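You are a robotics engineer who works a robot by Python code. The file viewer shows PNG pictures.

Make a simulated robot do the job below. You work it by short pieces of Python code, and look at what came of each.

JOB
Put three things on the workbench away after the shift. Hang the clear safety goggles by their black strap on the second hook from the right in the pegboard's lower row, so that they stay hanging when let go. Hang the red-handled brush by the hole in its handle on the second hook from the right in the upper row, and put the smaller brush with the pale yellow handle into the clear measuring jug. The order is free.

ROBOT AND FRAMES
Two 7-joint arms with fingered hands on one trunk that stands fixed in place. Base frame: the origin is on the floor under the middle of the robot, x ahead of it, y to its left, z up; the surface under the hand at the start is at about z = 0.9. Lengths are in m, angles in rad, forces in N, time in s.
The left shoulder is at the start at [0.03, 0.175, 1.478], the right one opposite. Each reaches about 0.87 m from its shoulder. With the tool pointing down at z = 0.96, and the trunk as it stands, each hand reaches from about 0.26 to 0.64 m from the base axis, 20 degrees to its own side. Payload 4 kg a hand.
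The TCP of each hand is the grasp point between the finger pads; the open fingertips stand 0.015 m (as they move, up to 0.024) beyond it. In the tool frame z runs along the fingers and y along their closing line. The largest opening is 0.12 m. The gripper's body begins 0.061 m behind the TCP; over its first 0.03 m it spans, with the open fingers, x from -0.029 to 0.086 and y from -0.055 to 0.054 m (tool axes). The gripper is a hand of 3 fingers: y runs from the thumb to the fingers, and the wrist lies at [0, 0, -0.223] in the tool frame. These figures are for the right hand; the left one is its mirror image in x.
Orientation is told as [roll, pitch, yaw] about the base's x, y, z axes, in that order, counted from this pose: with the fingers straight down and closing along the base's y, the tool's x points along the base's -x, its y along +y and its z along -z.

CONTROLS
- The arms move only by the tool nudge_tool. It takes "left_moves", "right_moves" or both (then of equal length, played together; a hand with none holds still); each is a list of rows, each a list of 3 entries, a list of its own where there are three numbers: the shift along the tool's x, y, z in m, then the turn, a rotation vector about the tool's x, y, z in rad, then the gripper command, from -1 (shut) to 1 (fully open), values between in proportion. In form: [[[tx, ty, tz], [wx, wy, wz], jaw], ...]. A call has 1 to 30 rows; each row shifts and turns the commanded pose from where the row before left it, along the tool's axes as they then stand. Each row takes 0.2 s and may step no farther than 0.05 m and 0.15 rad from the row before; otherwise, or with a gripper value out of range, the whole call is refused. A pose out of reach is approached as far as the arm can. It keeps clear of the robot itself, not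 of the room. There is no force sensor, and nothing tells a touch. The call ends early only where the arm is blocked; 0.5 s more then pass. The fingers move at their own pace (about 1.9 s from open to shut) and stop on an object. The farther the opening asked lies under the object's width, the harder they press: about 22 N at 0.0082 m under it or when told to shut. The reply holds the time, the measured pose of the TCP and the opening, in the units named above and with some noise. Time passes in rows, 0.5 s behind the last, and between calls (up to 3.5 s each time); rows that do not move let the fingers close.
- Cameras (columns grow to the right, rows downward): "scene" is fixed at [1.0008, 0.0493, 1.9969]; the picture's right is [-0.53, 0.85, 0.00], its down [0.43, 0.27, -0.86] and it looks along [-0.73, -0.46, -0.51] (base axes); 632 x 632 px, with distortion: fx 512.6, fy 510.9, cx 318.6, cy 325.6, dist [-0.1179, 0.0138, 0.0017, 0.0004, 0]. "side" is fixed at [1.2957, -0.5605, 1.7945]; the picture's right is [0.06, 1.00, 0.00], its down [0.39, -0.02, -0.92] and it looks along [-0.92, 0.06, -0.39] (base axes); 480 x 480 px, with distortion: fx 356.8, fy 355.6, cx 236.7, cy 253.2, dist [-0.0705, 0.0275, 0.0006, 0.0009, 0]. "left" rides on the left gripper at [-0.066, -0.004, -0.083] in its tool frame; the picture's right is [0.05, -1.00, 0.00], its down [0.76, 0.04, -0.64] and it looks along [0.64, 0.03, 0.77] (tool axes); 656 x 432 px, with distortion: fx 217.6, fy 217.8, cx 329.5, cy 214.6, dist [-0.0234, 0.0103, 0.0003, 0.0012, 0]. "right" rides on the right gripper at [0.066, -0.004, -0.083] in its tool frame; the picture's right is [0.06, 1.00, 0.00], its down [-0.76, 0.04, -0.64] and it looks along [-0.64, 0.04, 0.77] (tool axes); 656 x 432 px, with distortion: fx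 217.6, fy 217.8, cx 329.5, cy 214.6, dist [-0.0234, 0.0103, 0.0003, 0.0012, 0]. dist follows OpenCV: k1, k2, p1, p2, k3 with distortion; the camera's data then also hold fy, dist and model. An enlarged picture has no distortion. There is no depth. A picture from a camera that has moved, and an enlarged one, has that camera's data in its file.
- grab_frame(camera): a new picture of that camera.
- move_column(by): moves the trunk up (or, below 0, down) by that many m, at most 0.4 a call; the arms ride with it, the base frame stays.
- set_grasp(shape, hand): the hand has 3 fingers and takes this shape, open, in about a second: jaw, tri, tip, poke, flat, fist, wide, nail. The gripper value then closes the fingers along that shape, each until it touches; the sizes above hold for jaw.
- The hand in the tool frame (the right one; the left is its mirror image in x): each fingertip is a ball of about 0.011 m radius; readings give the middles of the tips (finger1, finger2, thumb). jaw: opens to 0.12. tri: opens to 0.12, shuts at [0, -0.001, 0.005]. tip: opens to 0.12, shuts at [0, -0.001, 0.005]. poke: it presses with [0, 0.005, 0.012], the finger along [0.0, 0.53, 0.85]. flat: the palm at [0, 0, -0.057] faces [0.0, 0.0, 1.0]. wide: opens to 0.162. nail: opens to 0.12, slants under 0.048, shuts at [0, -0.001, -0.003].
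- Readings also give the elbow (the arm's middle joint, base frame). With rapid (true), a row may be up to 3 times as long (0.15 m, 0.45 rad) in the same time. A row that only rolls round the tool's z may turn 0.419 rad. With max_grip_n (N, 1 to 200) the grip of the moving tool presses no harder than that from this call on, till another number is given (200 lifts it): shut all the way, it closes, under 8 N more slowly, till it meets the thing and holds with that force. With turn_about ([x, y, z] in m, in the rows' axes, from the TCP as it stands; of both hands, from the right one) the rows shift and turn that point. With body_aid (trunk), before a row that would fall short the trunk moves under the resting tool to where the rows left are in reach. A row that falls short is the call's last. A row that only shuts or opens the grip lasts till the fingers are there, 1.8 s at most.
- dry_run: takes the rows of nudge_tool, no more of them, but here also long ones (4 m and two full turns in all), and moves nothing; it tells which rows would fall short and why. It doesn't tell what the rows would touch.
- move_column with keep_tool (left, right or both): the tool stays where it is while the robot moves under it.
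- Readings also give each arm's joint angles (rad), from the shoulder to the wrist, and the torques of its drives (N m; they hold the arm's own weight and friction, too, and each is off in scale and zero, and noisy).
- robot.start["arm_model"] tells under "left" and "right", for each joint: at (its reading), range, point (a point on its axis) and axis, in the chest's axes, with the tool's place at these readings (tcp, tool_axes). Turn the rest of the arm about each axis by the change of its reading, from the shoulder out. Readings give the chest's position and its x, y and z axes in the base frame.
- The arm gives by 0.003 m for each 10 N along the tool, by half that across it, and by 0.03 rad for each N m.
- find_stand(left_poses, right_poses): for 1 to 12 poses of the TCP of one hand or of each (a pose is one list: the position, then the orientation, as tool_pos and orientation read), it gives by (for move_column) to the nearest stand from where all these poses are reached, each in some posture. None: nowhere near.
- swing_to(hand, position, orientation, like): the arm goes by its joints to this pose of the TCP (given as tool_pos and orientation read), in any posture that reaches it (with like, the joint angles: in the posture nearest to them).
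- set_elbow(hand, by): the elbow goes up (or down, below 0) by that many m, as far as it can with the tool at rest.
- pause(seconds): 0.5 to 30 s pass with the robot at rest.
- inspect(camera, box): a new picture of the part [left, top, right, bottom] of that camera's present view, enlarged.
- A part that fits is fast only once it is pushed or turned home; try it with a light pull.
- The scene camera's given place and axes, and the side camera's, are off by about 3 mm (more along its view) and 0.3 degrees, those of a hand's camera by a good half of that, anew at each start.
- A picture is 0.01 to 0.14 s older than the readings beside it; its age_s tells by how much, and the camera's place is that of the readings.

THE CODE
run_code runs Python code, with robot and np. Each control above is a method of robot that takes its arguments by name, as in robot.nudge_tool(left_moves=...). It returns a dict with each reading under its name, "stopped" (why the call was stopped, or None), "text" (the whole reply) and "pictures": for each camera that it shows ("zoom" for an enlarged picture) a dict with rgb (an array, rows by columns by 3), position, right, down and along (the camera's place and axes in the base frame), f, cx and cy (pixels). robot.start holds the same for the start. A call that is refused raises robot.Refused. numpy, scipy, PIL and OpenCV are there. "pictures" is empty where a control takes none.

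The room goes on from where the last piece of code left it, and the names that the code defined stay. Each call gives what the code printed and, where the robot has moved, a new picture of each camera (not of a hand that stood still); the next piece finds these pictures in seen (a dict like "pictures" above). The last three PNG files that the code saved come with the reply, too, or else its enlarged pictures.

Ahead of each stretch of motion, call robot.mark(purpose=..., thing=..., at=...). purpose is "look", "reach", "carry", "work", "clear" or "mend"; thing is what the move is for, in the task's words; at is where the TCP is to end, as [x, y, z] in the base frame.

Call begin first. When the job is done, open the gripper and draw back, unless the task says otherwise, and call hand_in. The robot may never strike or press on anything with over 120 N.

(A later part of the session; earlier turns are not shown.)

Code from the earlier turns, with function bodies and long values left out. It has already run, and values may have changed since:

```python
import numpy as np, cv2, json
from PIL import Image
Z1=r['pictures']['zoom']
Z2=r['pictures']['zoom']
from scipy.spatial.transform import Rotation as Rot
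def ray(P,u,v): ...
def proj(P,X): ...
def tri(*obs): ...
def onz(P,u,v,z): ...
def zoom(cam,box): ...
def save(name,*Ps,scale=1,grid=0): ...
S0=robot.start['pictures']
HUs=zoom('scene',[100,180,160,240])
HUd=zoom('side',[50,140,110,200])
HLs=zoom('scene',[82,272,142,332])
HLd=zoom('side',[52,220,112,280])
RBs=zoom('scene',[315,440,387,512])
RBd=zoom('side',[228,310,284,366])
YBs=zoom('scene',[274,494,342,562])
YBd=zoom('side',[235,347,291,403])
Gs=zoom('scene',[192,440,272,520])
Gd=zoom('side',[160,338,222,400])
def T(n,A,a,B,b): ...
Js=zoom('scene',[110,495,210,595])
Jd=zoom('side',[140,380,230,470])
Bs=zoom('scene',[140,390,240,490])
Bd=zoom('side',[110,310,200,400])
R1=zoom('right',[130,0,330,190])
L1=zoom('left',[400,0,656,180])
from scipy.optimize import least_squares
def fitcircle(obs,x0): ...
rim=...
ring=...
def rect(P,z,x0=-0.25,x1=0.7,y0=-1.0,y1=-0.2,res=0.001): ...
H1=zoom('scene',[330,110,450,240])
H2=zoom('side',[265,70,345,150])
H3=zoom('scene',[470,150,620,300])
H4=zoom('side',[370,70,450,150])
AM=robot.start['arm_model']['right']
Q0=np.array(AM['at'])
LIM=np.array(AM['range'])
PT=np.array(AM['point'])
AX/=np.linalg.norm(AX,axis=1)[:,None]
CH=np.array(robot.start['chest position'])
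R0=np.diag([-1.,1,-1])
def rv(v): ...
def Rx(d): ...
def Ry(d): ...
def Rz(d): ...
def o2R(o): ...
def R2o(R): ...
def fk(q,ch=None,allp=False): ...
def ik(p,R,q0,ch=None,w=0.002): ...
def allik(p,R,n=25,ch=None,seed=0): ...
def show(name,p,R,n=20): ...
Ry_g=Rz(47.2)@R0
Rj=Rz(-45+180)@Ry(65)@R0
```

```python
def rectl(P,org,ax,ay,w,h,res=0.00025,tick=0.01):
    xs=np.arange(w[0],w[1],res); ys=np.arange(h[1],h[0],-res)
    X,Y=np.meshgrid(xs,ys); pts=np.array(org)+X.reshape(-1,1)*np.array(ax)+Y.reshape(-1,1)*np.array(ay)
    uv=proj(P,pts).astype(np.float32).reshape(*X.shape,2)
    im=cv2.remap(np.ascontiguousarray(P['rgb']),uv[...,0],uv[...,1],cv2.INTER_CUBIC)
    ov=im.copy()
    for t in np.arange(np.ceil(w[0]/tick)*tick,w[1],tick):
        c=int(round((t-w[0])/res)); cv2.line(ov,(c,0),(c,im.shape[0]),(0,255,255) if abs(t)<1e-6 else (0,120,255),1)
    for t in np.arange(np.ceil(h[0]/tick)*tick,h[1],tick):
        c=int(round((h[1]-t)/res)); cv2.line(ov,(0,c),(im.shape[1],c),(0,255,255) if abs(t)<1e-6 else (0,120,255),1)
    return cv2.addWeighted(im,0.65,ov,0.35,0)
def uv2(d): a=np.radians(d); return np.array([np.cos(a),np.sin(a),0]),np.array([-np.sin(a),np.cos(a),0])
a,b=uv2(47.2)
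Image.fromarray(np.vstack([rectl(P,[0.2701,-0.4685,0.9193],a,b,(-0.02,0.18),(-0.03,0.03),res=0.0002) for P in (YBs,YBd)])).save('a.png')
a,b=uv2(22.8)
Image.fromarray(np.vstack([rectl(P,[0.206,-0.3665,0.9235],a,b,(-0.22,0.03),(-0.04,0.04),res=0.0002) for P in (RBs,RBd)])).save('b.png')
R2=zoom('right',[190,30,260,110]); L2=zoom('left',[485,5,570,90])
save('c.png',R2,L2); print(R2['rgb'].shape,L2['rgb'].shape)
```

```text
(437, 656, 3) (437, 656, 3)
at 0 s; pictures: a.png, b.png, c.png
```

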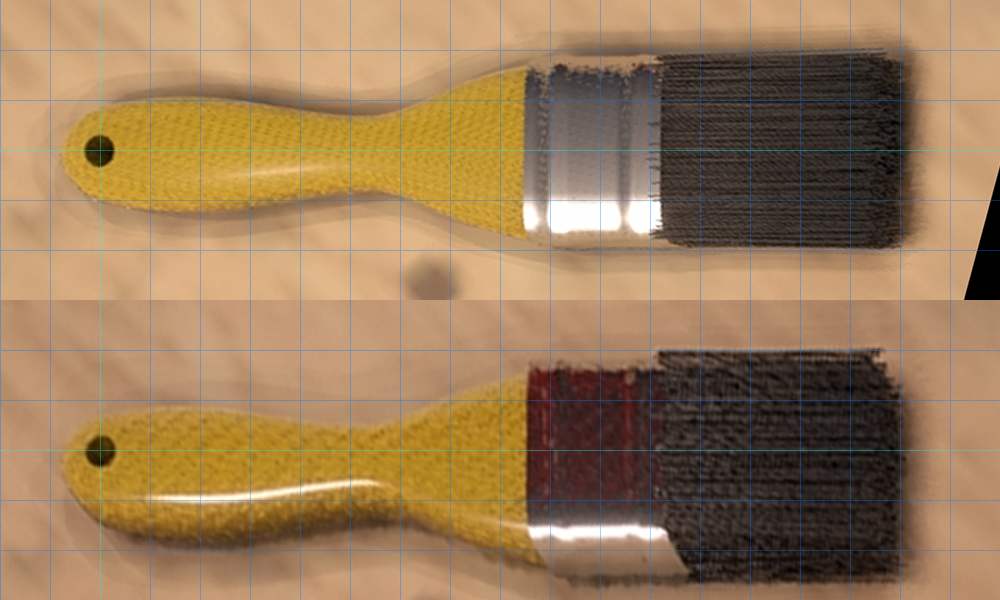

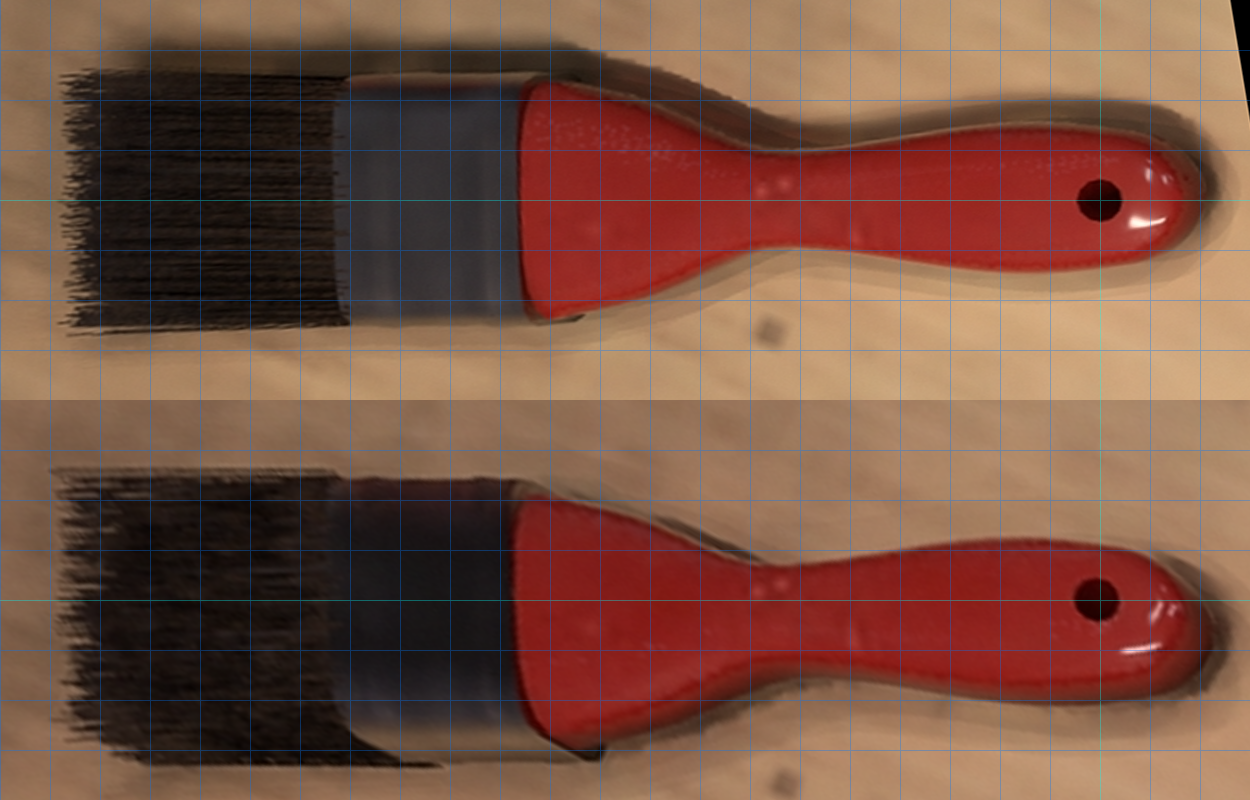

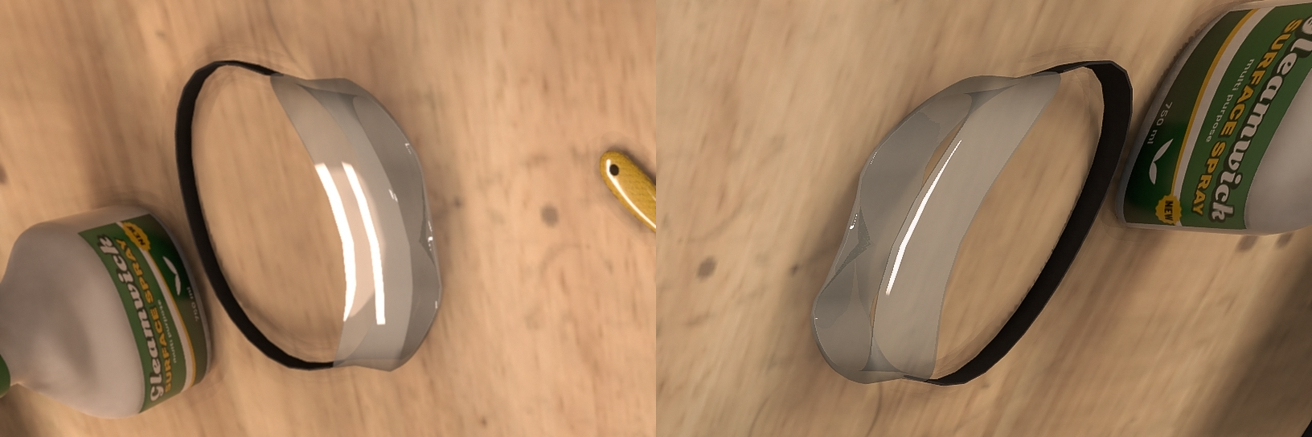

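```python
print('yellow hole via right',onz(R2,613,170,0.9193),'via left',onz(L1,829-656,167,0.9193), tri((R2,613,170),(L1,829-656,167)))
print('red hole via left',onz(L1,746-656,223,0.9237))
print('knot', tri((R2,549,215),(L2,707-656,267)))
print('strap near top', tri((R2,334,365),(L2,1059-656,72)))
print('strap far top', tri((R2,271,73),(L2,933-656,379)))
from scipy.interpolate import CubicSpline, PchipInterpolator
from scipy.spatial.transform import Slerp, RotationSpline
CMD={'p':np.array([0.2416,-0.2913,1.7319]),'R':o2R([0.002,0,0.001]),'j':1.0}
def jaw(w): return float(np.clip(w/0.06-1,-1,1))
def torows(poses,p=None,R=None):
    p=CMD['p'].copy() if p is None else p; R=CMD['R'].copy() if R is None else R
    rows=[]
    for pp,RR,j in poses:
        rows.append([(R.T@(pp-p)).tolist(),Rot.from_matrix(R.T@RR).as_rotvec().tolist(),float(j)]); p,R=pp,RR
    return rows
def path(wps,v=0.04,w=0.11,n=None,ease=2.0,start=None):
    """smooth path from the commanded pose through waypoints (p,R,jaw)"""
    st=(CMD['p'],CMD['R'],CMD['j']) if start is None else start
    W=[st]+[(np.array(p,float),R,j) for p,R,j in wps]
    d=[max(np.linalg.norm(b[0]-a[0])/v,Rot.from_matrix(a[1].T@b[1]).magnitude()/w,1e-3) for a,b in zip(W,W[1:])]
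    s=np.r_[0,np.cumsum(d)]
    P=PchipInterpolator(s,np.array([x[0] for x in W])); RS=Slerp(s,Rot.from_matrix(np.array([x[1] for x in W])))
    ss=np.linspace(0,s[-1],400); pp=P(ss); rr=RS(ss)
    c=np.r_[0,np.cumsum(np.maximum(np.maximum(np.linalg.norm(np.diff(pp,axis=0),axis=1)/v,(rr[:-1].inv()*rr[1:]).magnitude()/w),1e-9))]
    N=n or max(1,int(np.ceil(c[-1]+ease)))
    k=np.arange(N)+0.5; sp=np.minimum(1,np.minimum(k,N-k)/max(ease,1e-6)); u=np.cumsum(sp)/sp.sum()*c[-1]
    si=np.clip(np.interp(u,c,ss),0,s[-1])
    return [(P(x),RS(x).as_matrix(),np.interp(x,s,[y[2] for y in W])) for x in si]
def report(r):
    global LAST; LAST=r
    p=np.array(r['right_tool_pos']); R=o2R(r['right_orientation'])
    print('t',r['time_s'],'stopped',r['stopped'],'pos',p,'ori',r['right_orientation'],'w',r['right_grip_width'])
    print('  err',(p-CMD['p']).round(4),Rot.from_matrix(R@CMD['R'].T).as_rotvec().round(4),'q',r['right_joint angles'],'tq',r['right_joint torques'])
    print('  tips',r['right_fingertips'],'elbow',r['right_elbow'],'chest',r['chest position'])
def go(poses,**kw):
    for i in range(0,len(poses),30):
        ch=poses[i:i+30]
        r=robot.nudge_tool(right_moves=torows(ch),**kw)
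        CMD.update(p=np.array(ch[-1][0]),R=ch[-1][1],j=ch[-1][2]); report(r)
        if r['stopped']: print(r['text']); break
    return r
def dry(poses,p=None,R=None):
    r=robot.dry_run(right_moves=torows(poses,p,R)); print(len(poses),r['text']); return r
a,b=uv2(47.2)
YG=np.array([0.2701,-0.4685,0.92])+0.025*a
P1=path([(YG+[0,0,0.06],Ry_g,jaw(0.036))],v=0.045)
r=dry(P1); print(r.keys())
```

```text
yellow hole via right [ 0.257  -0.4653  0.9193] via left [ 0.2603 -0.4691  0.9193] (array([ 0.2587, -0.4663,  0.9217]), [0.0024, 0.0024])
red hole via left [ 0.1957 -0.365   0.9237]
knot (array([ 0.2871, -0.514 ,  0.9047]), [0.003, 0.003])
strap near top (array([ 0.3737, -0.6576,  0.9511]), [0.0035, 0.0035])
strap far top (array([ 0.2223, -0.6512,  0.9639]), [0.0055, 0.0055])
20 every row is in reach
right fingertips at the last pose, as now bent (base frame): [[0.226, -0.413, 0.975], [0.246, -0.391, 0.975], [0.34, -0.499, 0.977]]
dict_keys(['stopped', 'text', 'every row is in reach', 'right fingertips at the last pose, as now bent (base frame)', 'pictures'])
at 0 s; pictures: scene, side
```

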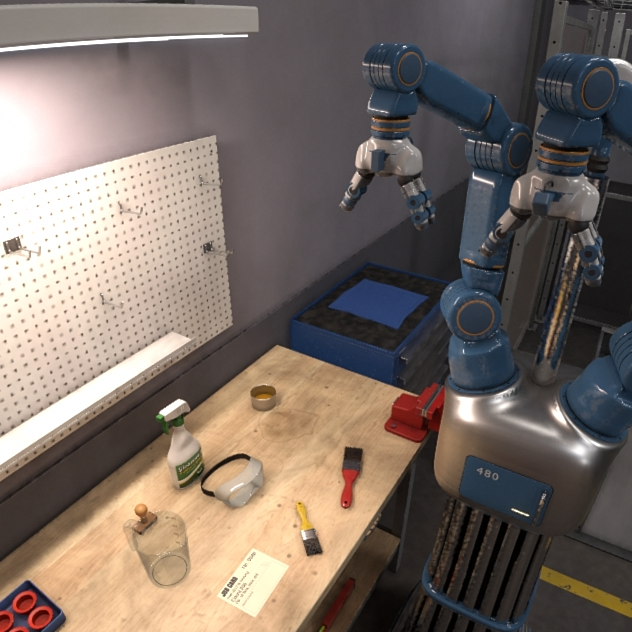

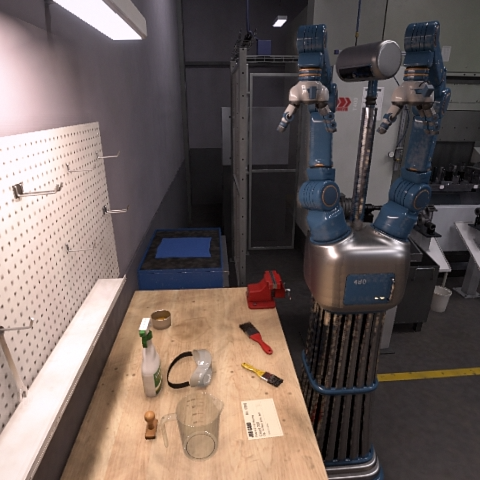

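```python
YG=np.array([0.262,-0.467,0.92])+0.025*a
for yw in (-45,-60,-75):
    Rj=Rz(yw+180)@Ry(62)@R0
    seq=[(YG+[0,0,0.06],Ry_g,-0.4),(YG,Ry_g,-0.4),(YG+[0,0,0.10],Ry_g,-0.4),(np.array([0.59,-0.62,1.23]),Rj,-0.4),(np.array([0.59,-0.62,1.07]),Rj,-0.4)]
    print(yw); r=dry(seq)
```

```text
-45
5 every row is in reach
right fingertips at the last pose, as now bent (base frame): [[0.548, -0.677, 1.081], [0.538, -0.667, 1.055], [0.643, -0.571, 1.069]]
-60
5 every row is in reach
right fingertips at the last pose, as now bent (base frame): [[0.535, -0.665, 1.081], [0.528, -0.652, 1.055], [0.654, -0.586, 1.069]]
-75
5 every row is in reach
right fingertips at the last pose, as now bent (base frame): [[0.525, -0.649, 1.081], [0.522, -0.635, 1.055], [0.66, -0.604, 1.069]]
at 0 s; pictures: scene, side
```

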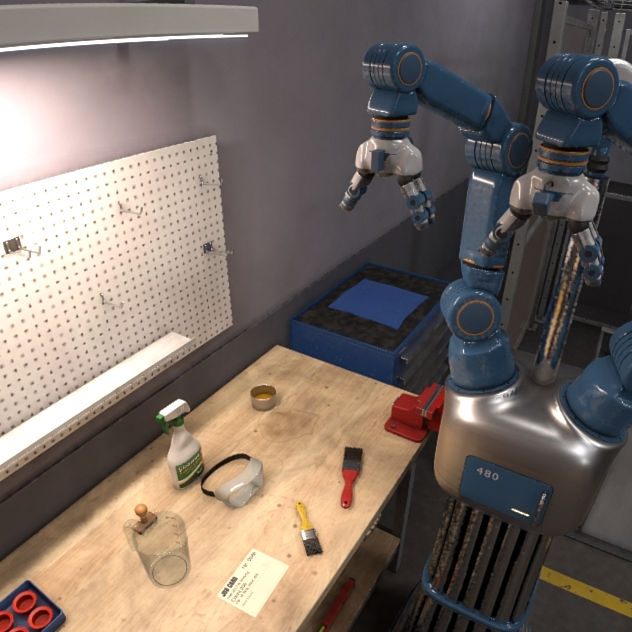

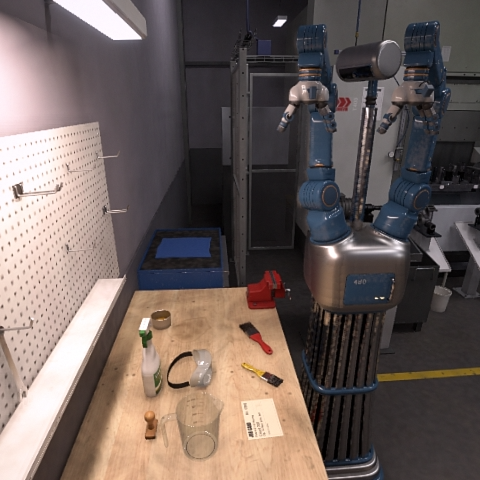

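```python
robot.mark(purpose='reach',thing='smaller brush with the pale yellow handle',at=[float(YG[0]),float(YG[1]),0.925])
r=robot.set_grasp(shape='nail',hand='right'); report(r)
P1=path([(YG+[0,0,0.055],Ry_g,jaw(0.036))],v=0.042)
r=go(P1)
```

```text
t 0.9 stopped None pos [ 0.2416 -0.2913  1.7319] ori [0.003, 0.0, 0.003] w 0.1202
  err [0. 0. 0.] [0.001 0.    0.002] q [1.054, -0.436, 0.686, 1.41, -0.052, 1.939, -1.991] tq [-1.09, -4.37, 0.29, -4.65, 0.02, 0.03, -0.03]
  tips [[0.0152, 0.0696, 0.0053], [-0.0148, 0.0701, 0.0049], [0.0004, -0.0721, 0.0039]] elbow [-0.0081, -0.1787, 1.8104] chest [-0.0003, 0.0002, 1.4792]
t 5.6 stopped None pos [ 0.2787 -0.4489  0.9761] ori [0.0, 0.003, 0.822] w 0.0383
  err [-0.0003 -0.0002  0.0011] [-0.0022  0.002  -0.0018] q [0.941, 1.1, -0.017, 1.768, -1.642, 0.188, -1.724] tq [-3.82, -18.6, 1.03, -0.65, -0.03, 0.03, -0.01]
  tips [[0.0147, 0.0285, -0.0042], [-0.0158, 0.0277, -0.0041], [-0.0002, -0.03, -0.0058]] elbow [0.2123, -0.4561, 1.5019] chest [-0.0008, 0.0001, 1.4759]
at 6 s; pictures: scene, right, side
```

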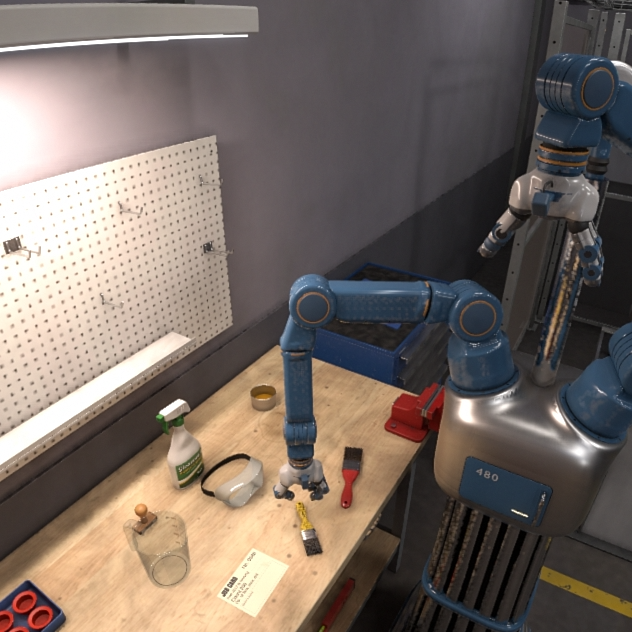

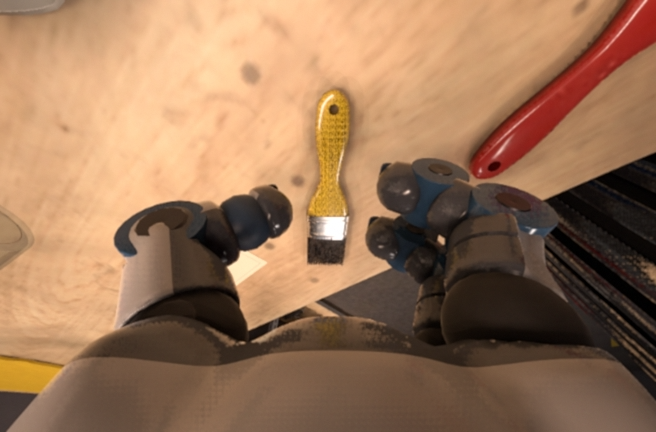

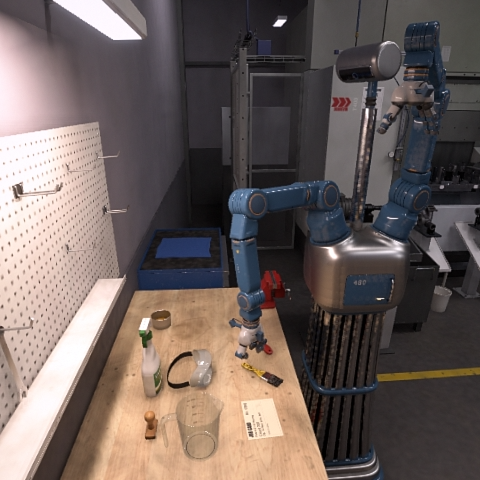

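```python
R3=robot.grab_frame(camera='right')['pictures']['right']
R3a=zoom('right',[220,40,540,270])
F1=zoom('scene',[265,455,335,525]); F2=zoom('side',[220,315,290,385])
save('a.png',R3,scale=2); save('b.png',R3a,scale=2); save('c.png',F1,F2)
print({k:v for k,v in R3.items() if k!='rgb'}); print({k:v for k,v in R3a.items() if k!='rgb'})
POSE1=(np.array(LAST['right_tool_pos']),o2R(LAST['right_orientation']),np.array(LAST['right_fingertips']))
tips=POSE1[0]+POSE1[2]@POSE1[1].T
print(tips, proj(F1,tips), proj(F2,tips)+[632,0], proj(R3,tips)*2)
```

```text
{'position': array([ 0.2372, -0.5001,  1.0582]), 'right': array([-0.7691,  0.6391,  0.0008]), 'down': array([0.4904, 0.5894, 0.6418]), 'along': array([ 0.4098,  0.4941, -0.7668]), 'f': 217.6, 'cx': 329.5, 'cy': 214.6, 'fy': 217.8, 'dist': array([-0.0234,  0.0103,  0.0003,  0.0012,  0.    ]), 'model': 'radial', 'age_s': 0.103}
{'position': array([ 0.2372, -0.5001,  1.0582]), 'right': array([-0.7691,  0.6391,  0.0008]), 'down': array([0.4904, 0.5894, 0.6418]), 'along': array([ 0.4098,  0.4941, -0.7668]), 'f': 408.4, 'cx': 232.9, 'cy': 332.4, 'age_s': 0.103}
[[ 0.24782499 -0.44025701  0.98034408]
 [ 0.2691738  -0.41846042  0.98015258]
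 [ 0.30082326 -0.46916348  0.98189937]] [[432.27983292 280.5602992 ]
 [456.17757921 362.71962223]
 [246.79258082 358.05957244]] [[847.75140848 211.25732193]
 [892.83486512 235.35305828]
 [802.43789134 275.87259926]] [[798.31533526 385.15872635]
 [764.65988715 481.86261562]
 [532.03374031 431.23451396]]
at 6 s; pictures: a.png, b.png, c.png
```

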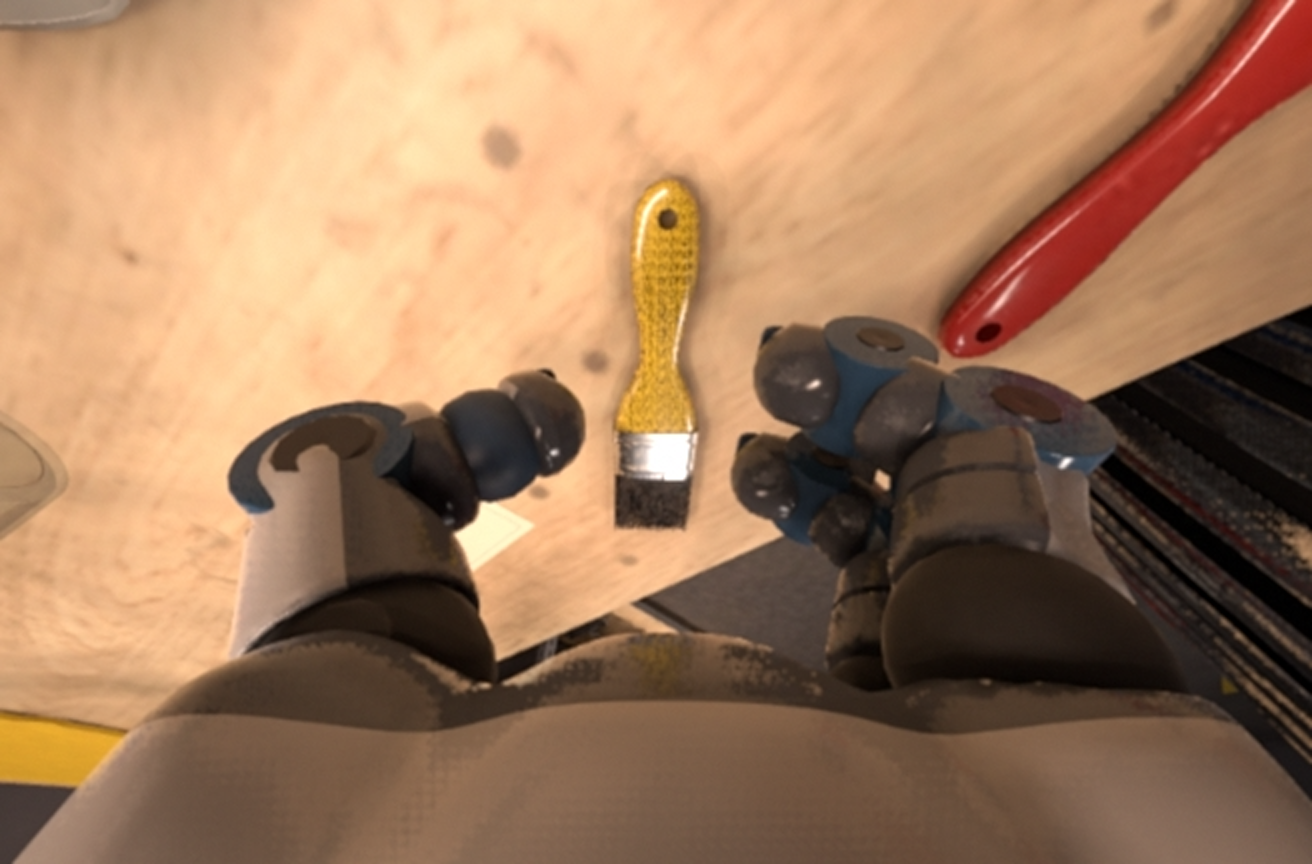

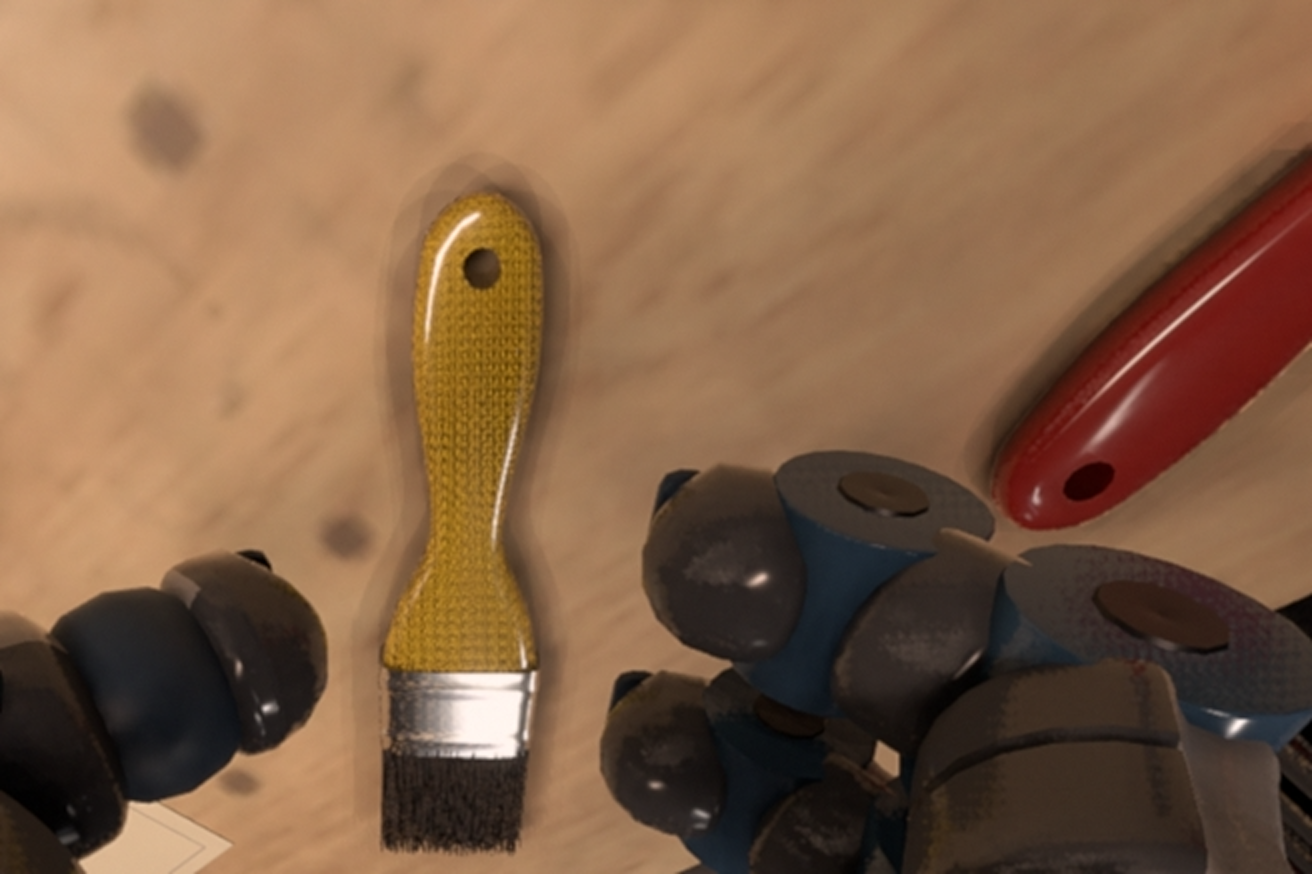

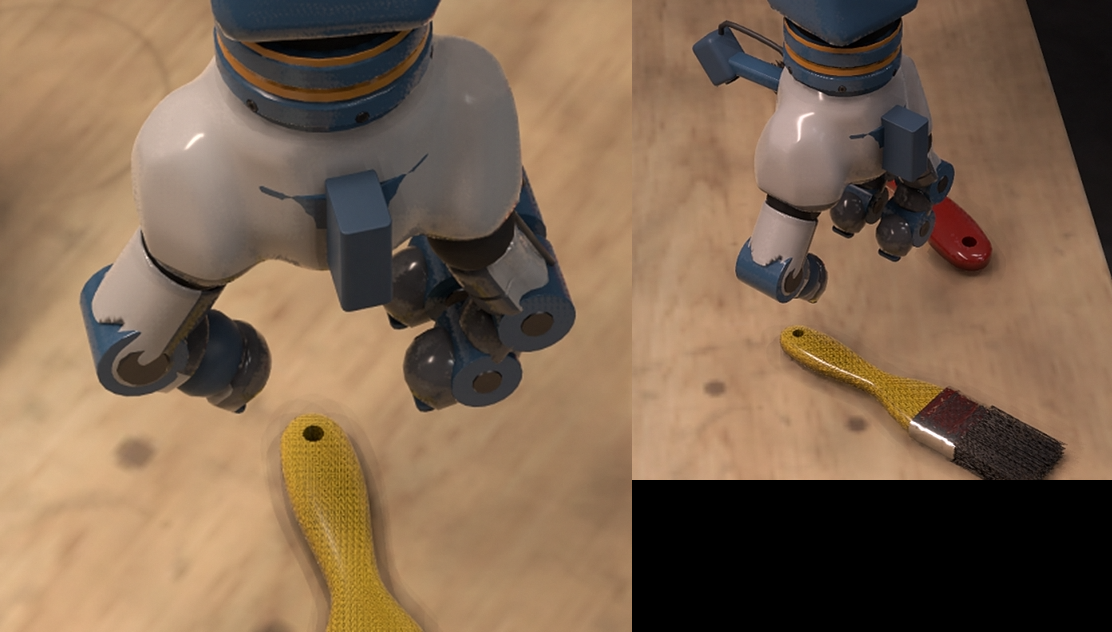

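```python
print('f2',tri((F1,438,362),(F2,896-632,237))[0]-tips[1])
print('f1',tri((F1,414,283),(F2,850-632,213))[0]-tips[0])
print('hand cam tips',proj(R3a,tips)*2)
# bundle adjustment
def corr(P,c,kind):
    Q=dict(P); B=np.array([P['right'],P['down'],P['along']]).T
    U,_,Vt=np.linalg.svd(B); B=U@Vt
    B2=B@rv(c[3:6]); Q['position']=np.array(P['position'])+B@c[:3]
    Q['right'],Q['down'],Q['along']=B2.T; return Q
OBS=[] # (name, cam, P, u, v, sigma_px)
def ob(n,cam,P,u,v,s=1.5): OBS.append((n,cam,P,u,v,s))
for n,A,aa,B,bb in [('rh',RBs,(270,544),RBd,(985,345)),('k1',RBs,(212,365),RBd,(846,290)),('yh',YBs,(242,85),YBd,(713,142)),
   ('k2',YBs,(201,292),YBd,(786,255)),('k3',YBs,(146,570),YBd,(901,395)),('k4',Gs,(548,428),Gd,(1059,259)),
   ('ut',HUs,(440,291),HUd,(997,191)),('lt',HLs,(430,318),HLd,(981,184)),('ur',HUs,(236,324),HUd,(792,251)),('lr',HLs,(236,317),HLd,(772,246)),
   ('nz',Bs,(125,190),Bd,(808,132)),('k5',F1,(135,453),F2,(714,387)),('snt',Gs,(176,405),Gd,(853,332)),('sft',Gs,(464,131),Gd,(877,103))]:
    ob(n,'scene',A,*aa,2); ob(n,'side',B,bb[0]-632,bb[1],1.5)
ob('yh','right',R3a,482/2,268/2,1.0); ob('rh','right',R3a,1088/2,481/2,1.0); ob('k5','right',R3a,165/2,127/2,1.5); ob('k2','right',R3a,346/2,537/2,1.2); ob('k3','right',R3a,240/2,782/2,1.2)
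ob('k1','right',R3,1161/2,12/2,1.0)
ob('yh','right',R2,613,170,3); ob('k5','right',R2,549,215,3); ob('snt','right',R2,334,365,4)
ob('yh','left',L1,829-656,167,2); ob('rh','left',L1,746-656,223,2); ob('k5','left',L2,707-656,267,3); ob('snt','left',L2,1059-656,72,4)
FIX={'f1':tips[0],'f2':tips[1],'th':tips[2]}
ob('f2','scene',F1,438,362,4); ob('f1','scene',F1,414,283,6); ob('th','scene',F1,235,360,5); ob('f2','side',F2,896-632,237,2); ob('f1','side',F2,850-632,213,2)
ob('f1','right',R3a,735/2,562/2,5); ob('f2','right',R3a,680/2,752/2,4)
CAMS=['scene','side','right','left']
def bundle():
    names=sorted({o[0] for o in OBS}-set(FIX))
    X0=[tri(*[(o[2],o[3],o[4]) for o in OBS if o[0]==n])[0] for n in names]
    sig={'scene':[.002,.002,.004,.004,.004,.004],'side':[.002,.002,.004,.004,.004,.004],'right':[.0012,.0012,.002,.0025,.0025,.0025],'left':[.0012,.0012,.002,.0025,.0025,.0025]}
    def res(x):
        C={c:x[6*i:6*i+6] for i,c in enumerate(CAMS)}; X=dict(zip(names,x[24:].reshape(-1,3))); X.update(FIX)
        out=[(proj(corr(P,C[c],c),X[n])[0]-[u,v])/s for n,c,P,u,v,s in OBS]
        out+=[C[c]/np.array(sig[c]) for c in CAMS]
        kz=np.array([X[k][2] for k in names if k[0]=='k']); out.append((kz-kz.mean())/0.0003)
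        out.append([(X['ur'][1]-X['lr'][1])/0.001])
        return np.concatenate(out)
    s=least_squares(res,np.r_[np.zeros(24),np.ravel(X0)],x_scale=0.001)
    C={c:s.x[6*i:6*i+6] for i,c in enumerate(CAMS)}; X=dict(zip(names,s.x[24:].reshape(-1,3)))
    sd=np.sqrt(np.diag(np.linalg.inv(s.jac.T@s.jac)))[24:].reshape(-1,3)
    for c in C: print(c,C[c].round(4))
    for n,d in zip(names,sd): print(n,X[n].round(4),d.round(4))
    print([(o[0],o[1],r.round(1).tolist()) for o,r in zip(OBS,s.fun[:2*len(OBS)].reshape(-1,2)) if abs(r).max()>1.3])
    return C,X
CC,XX=bundle()
```

```text
f2 [ 0.0089262  -0.00013958  0.00724742]
f1 [ 0.00917501 -0.00014299  0.00665592]
hand cam tips [[727.63408651 582.04050822]
 [664.23515755 763.63042793]
 [226.79280928 668.60395769]]
scene [ 0.0008 -0.0001 -0.0025  0.0015  0.0022 -0.0027]
side [ 0.0001  0.0003  0.0016  0.0001 -0.0012  0.0001]
right [-0.0006  0.0016  0.0019 -0.0009 -0.0028  0.    ]
left [-0.0002 -0.0001  0.0004  0.0001 -0.0013 -0.0003]
k1 [ 0.1327 -0.423   0.9011] [0.0008 0.0006 0.0008]
k2 [ 0.3203 -0.4432  0.9012] [0.0006 0.0006 0.0008]
k3 [ 0.4006 -0.4059  0.9012] [0.0007 0.0006 0.0008]
k4 [ 0.2857 -0.5747  0.9012] [0.0009 0.0008 0.0008]
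k5 [ 0.2883 -0.5158  0.9011] [0.0006 0.0006 0.0008]
lr [ 0.3599 -0.9717  1.4163] [0.0022 0.0022 0.0018]
lt [ 0.36   -0.8946  1.4382] [0.0021 0.0019 0.0016]
nz [ 0.4057 -0.787   1.158 ] [0.0018 0.0015 0.0018]
rh [ 0.1951 -0.3662  0.9153] [0.0007 0.0006 0.0009]
sft [ 0.2203 -0.6617  0.9444] [0.0018 0.0011 0.0018]
snt [ 0.375  -0.6637  0.945 ] [0.0011 0.0009 0.0014]
ur [ 0.2587 -0.9722  1.6201] [0.0028 0.0024 0.0018]
ut [ 0.2585 -0.8952  1.6411] [0.0027 0.0024 0.0017]
yh [ 0.2608 -0.469   0.9117] [0.0006 0.0006 0.0009]
[]
at 6 s; pictures: none, as the robot has not moved
```

```python
def cam_of(P):
    for c in ('scene','side'):
        if np.linalg.norm(np.array(P['position'])-S0[c]['position'])<1e-3: return c
    return 'right'
def C_(P): return corr(P,CC[cam_of(P)],None)
def tric(*obs): return tri(*[(C_(P),u,v) for P,u,v in obs])
for n,aa,bb in [('f2',(423,409),(889,259)),('f1',(397,326),(843,234)),('th',(241,410),(814,301))]:
    X,e=tric((F1,*aa),(F2,bb[0]-632,bb[1])); print(n,(POSE1[1].T@(X-POSE1[0])).round(4),e)
print(onz(C_(R3a),452/2,848/2,0.910), onz(C_(R3a),460/2,672/2,0.912))
print('jug rim',fitcircle([(C_(P),u,v) for P,u,v in rim],[0.53,-0.59,1.05,0.055])[0],'ring',fitcircle([(C_(P),u,v) for P,u,v in ring],[0.53,-0.59,0.91,0.04])[0])
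```

```text
f2 [-0.0166  0.0225  0.009 ] [0.0014, 0.0014]
f1 [0.0138 0.0224 0.008 ] [0.0015, 0.0015]
th [-0.0051 -0.0283  0.0089] [0.0003, 0.0003]
[ 0.3664 -0.3528  0.91  ] [ 0.3201 -0.4041  0.912 ]
jug rim [ 0.589  -0.62    1.0454  0.0591] ring [ 0.5887 -0.6199  0.9007  0.0406]
at 6 s; pictures: none, as the robot has not moved
```

```python
a,b=uv2(47.5); Ry_g=Rz(47.5)@R0
YG=np.array([0.2608,-0.469,0.9075])+0.026*a+0.001*b
robot.mark(purpose='reach',thing='smaller brush with the pale yellow handle',at=YG.round(4).tolist())
P=path([(YG+[0,0,0.012],Ry_g,jaw(0.035)),(YG,Ry_g,jaw(0.035))],v=0.016,ease=2.5)
r=go(P+[P[-1]])
r=go([(YG,Ry_g,-1.0)],max_grip_n=6)
A=zoom('right',[230,110,450,300]); F1=zoom('scene',[270,480,340,550]); F2=zoom('side',[220,330,290,400])
save('a.png',A); save('c.png',F1,F2)
```

```text
t 7.5 stopped None pos [ 0.28   -0.4485  0.9082] ori [-0.002, 0.004, 0.832] w 0.0353
  err [0.0024 0.0007 0.0007] [-0.0043  0.0012  0.003 ] q [0.955, 1.297, -0.04, 1.562, -1.621, 0.161, -1.763] tq [-3.31, -17.54, 0.79, -0.9, 0.04, -0.05, -0.04]
  tips [[0.0147, 0.0281, -0.0032], [-0.0149, 0.0281, -0.0028], [0.0001, -0.029, -0.0053]] elbow [0.2217, -0.4457, 1.4357] chest [-0.0003, -0.0005, 1.4759]
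t 8.8 stopped None pos [ 0.2793 -0.4499  0.908 ] ori [-0.002, 0.002, 0.832] w 0.0152
  err [ 0.0017 -0.0007  0.0005] [-0.0028 -0.0001  0.003 ] q [0.955, 1.297, -0.04, 1.56, -1.62, 0.161, -1.765] tq [-2.99, -16.58, 0.62, -0.18, 0.1, 0.14, -0.07]
  tips [[0.0155, 0.0183, -0.0033], [-0.015, 0.0167, -0.0036], [0.0, -0.02, -0.005]] elbow [0.2217, -0.4457, 1.4357] chest [-0.0001, -0.0008, 1.4758]
at 9 s; pictures: scene, right, side, a.png, c.png
```

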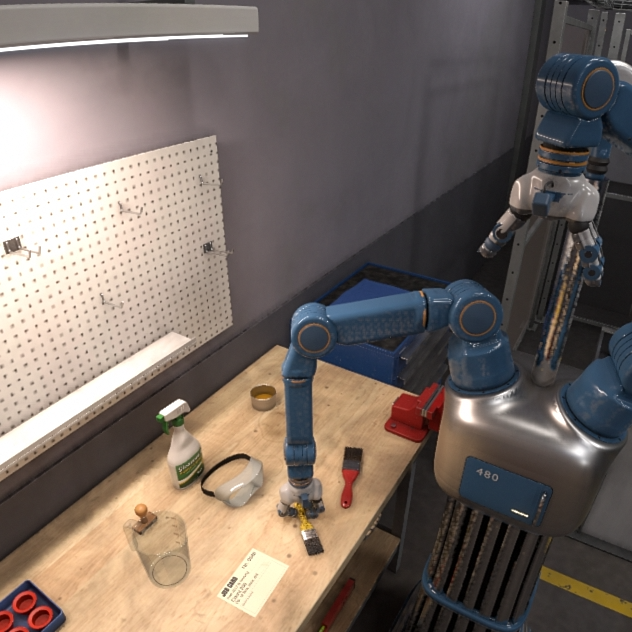

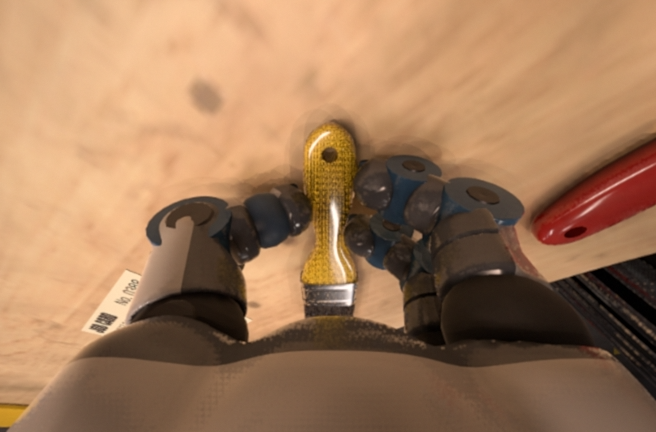

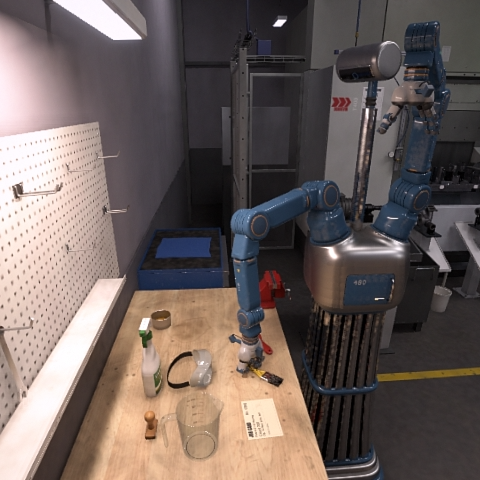

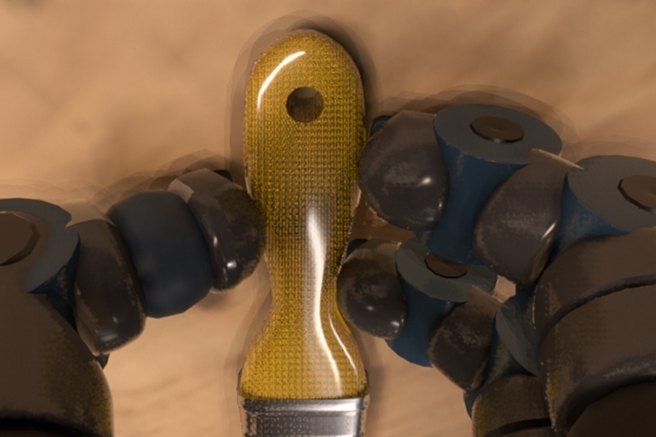

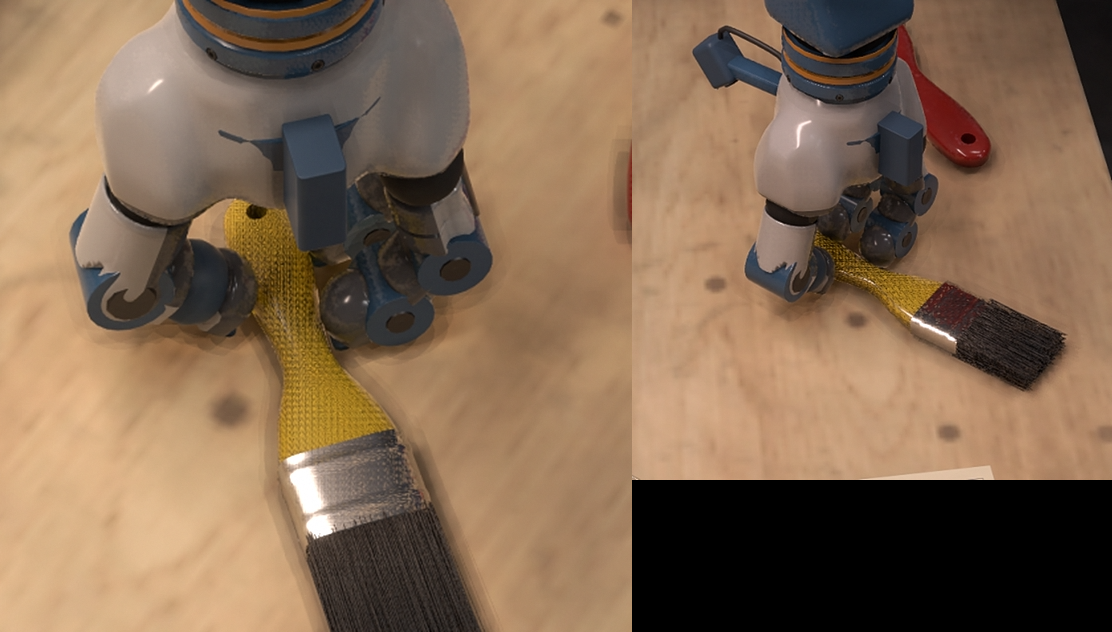

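```python
robot.mark(purpose='carry',thing='smaller brush with the pale yellow handle',at=[0.60,-0.63,1.06])
P=[(YG+[0,0,z],Ry_g,-1.0) for z in (0.005,0.013,0.021,0.029,0.040,0.052,0.062,0.068)]
r=go(P)
A=zoom('right',[230,110,450,330]); F1=zoom('scene',[265,460,345,540]); F2=zoom('side',[218,315,298,395])
save('a.png',A); save('c.png',F1,F2)
```

```text
t 10.9 stopped None pos [ 0.2786 -0.4483  0.977 ] ori [0.002, 0.003, 0.832] w 0.0136
  err [0.001  0.0009 0.0015] [-0.0009  0.0035  0.003 ] q [0.939, 1.103, -0.024, 1.763, -1.639, 0.183, -1.735] tq [-3.68, -19.08, 0.94, -0.63, 0.08, 0.06, -0.07]
  tips [[0.0152, 0.0159, -0.0037], [-0.0151, 0.0158, -0.0041], [-0.0005, -0.018, -0.0061]] elbow [0.214, -0.4512, 1.5045] chest [0.0011, -0.0009, 1.4774]
at 11 s; pictures: scene, right, side, a.png, c.png
```

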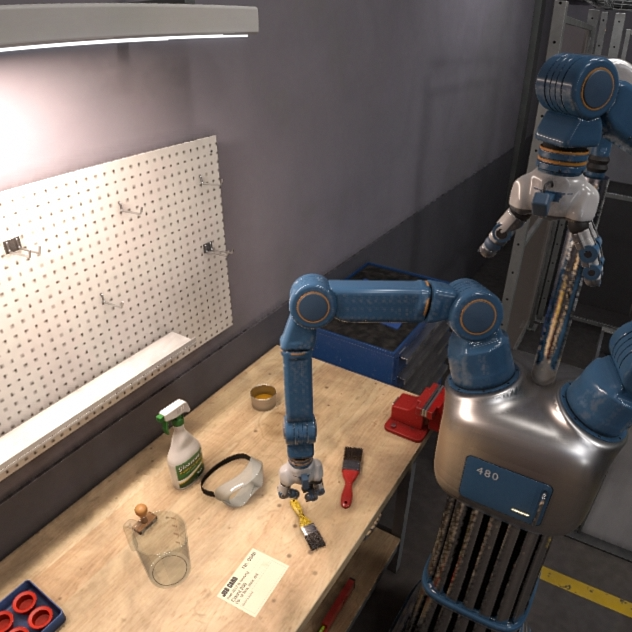

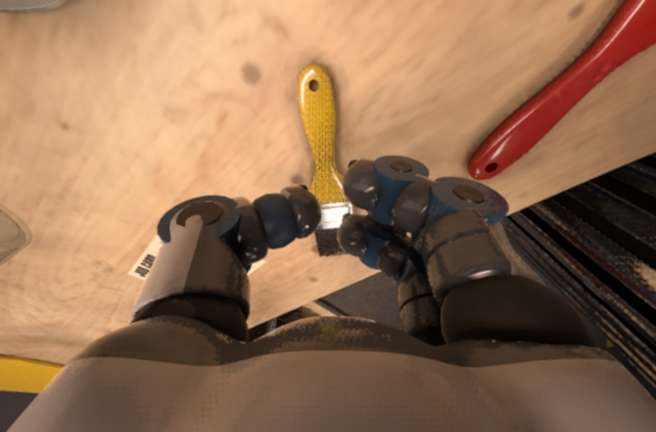

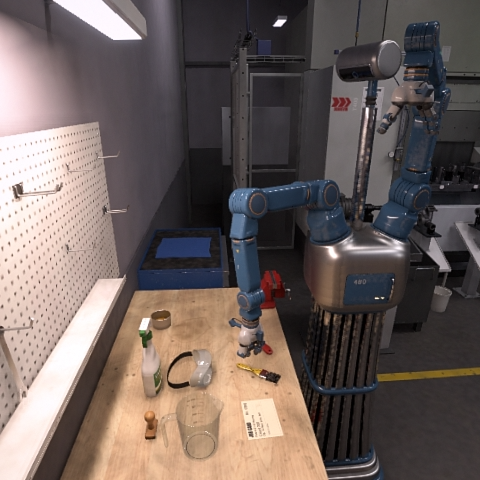

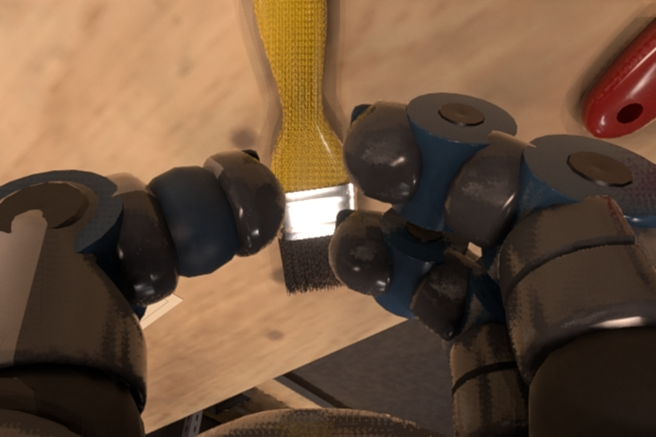

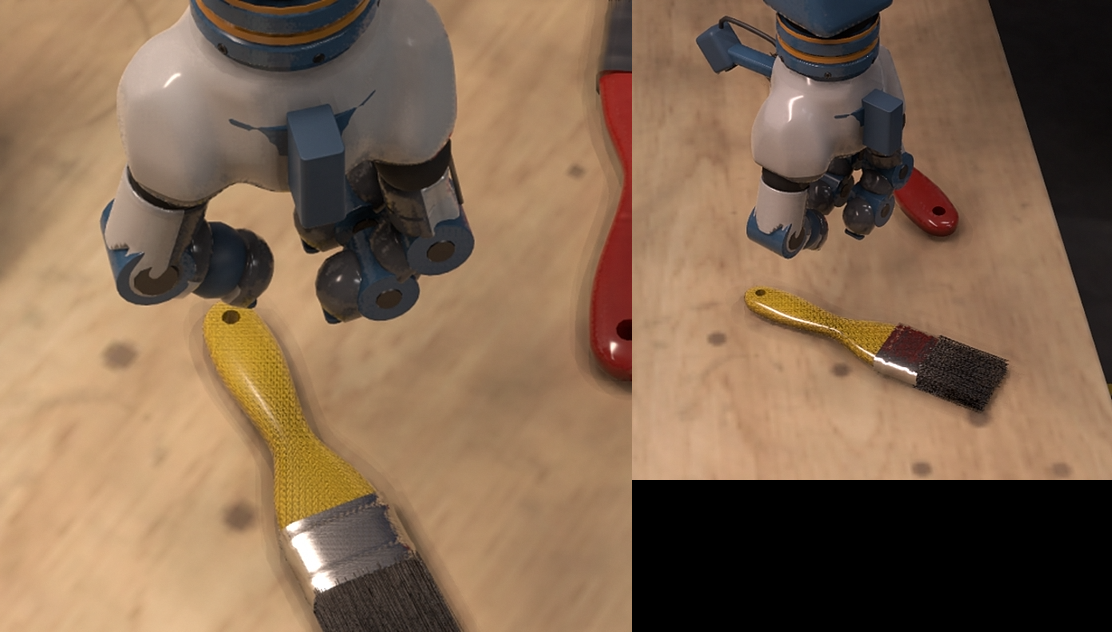

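```python
R4=zoom('right',[270,50,400,270])
yh,e=tric((F1,231,317),(F2,761-632,293)); print(yh,e)
Image.fromarray(np.vstack([rectl(C_(P),yh,*uv2(38.5),(-0.02,0.18),(-0.03,0.03),res=0.0002) for P in (zoom('scene',[280,490,345,555]),F2,R4)])).save('a.png')
```

```text
[ 0.2615 -0.4869  0.9113] [0.0001, 0.0001]
at 11 s; pictures: a.png
```

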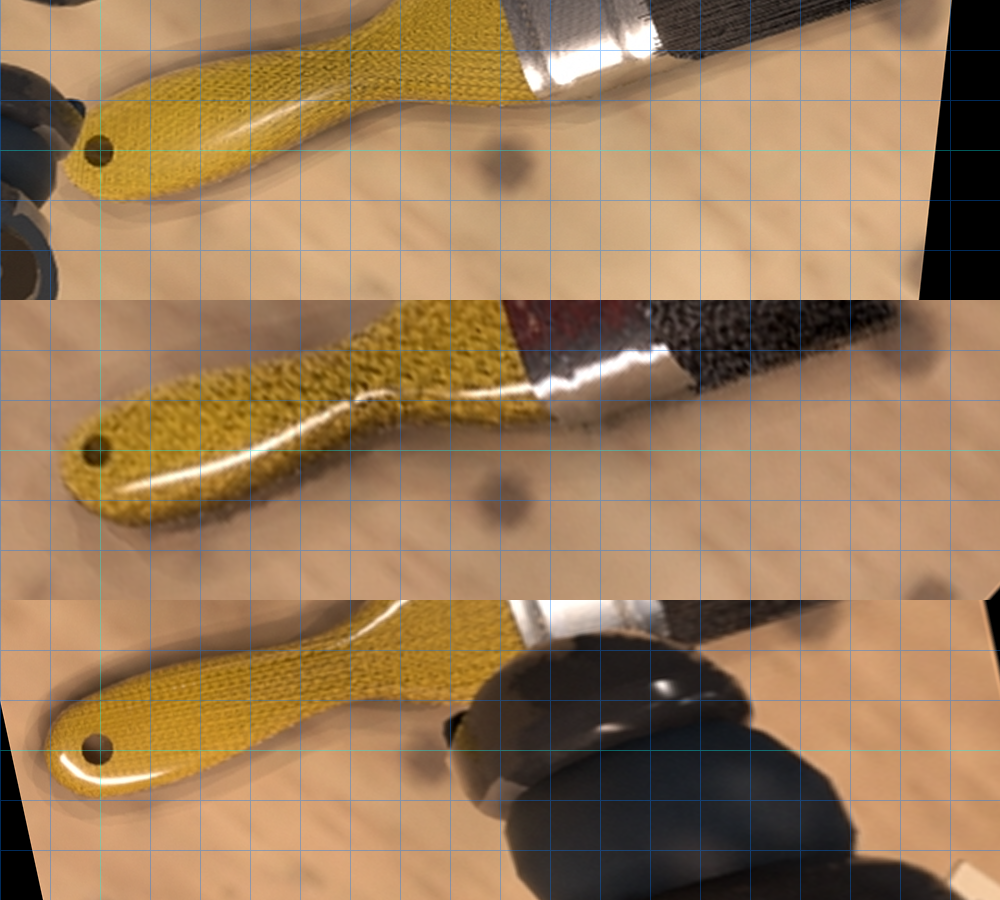

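```python
Ys=zoom('scene',[280,490,345,555])
Image.fromarray(np.vstack([rectl(C_(P),yh,*uv2(56.5),(-0.02,0.18),(-0.03,0.03),res=0.0002) for P in (Ys,F2,R4)])).save('a.png')
a,b=uv2(56.5); Ry_g=Rz(56.5)@R0
YG=yh+0.107*a; print(YG)
Rj=Rz(-35)@Ry(-68)@R0; print(Rj.round(2))
seq=[(YG+[0,0,0.06],Ry_g,-0.4),(YG,Ry_g,-0.4),(YG+[0,0,0.10],Ry_g,-0.4),(np.array([0.60,-0.627,1.2]),Rj,-0.4),(np.array([0.60,-0.627,1.07]),Rj,-0.4)]
r=dry(seq)
```

```text
[ 0.32055726 -0.39767422  0.9113    ]
[[-0.31  0.57  0.76]
 [ 0.21  0.82 -0.53]
 [-0.93  0.   -0.37]]
5 every row is in reach
right fingertips at the last pose, as now bent (base frame): [[0.602, -0.612, 1.058], [0.611, -0.619, 1.086], [0.587, -0.638, 1.073]]
at 11 s; pictures: scene, side, a.png
```

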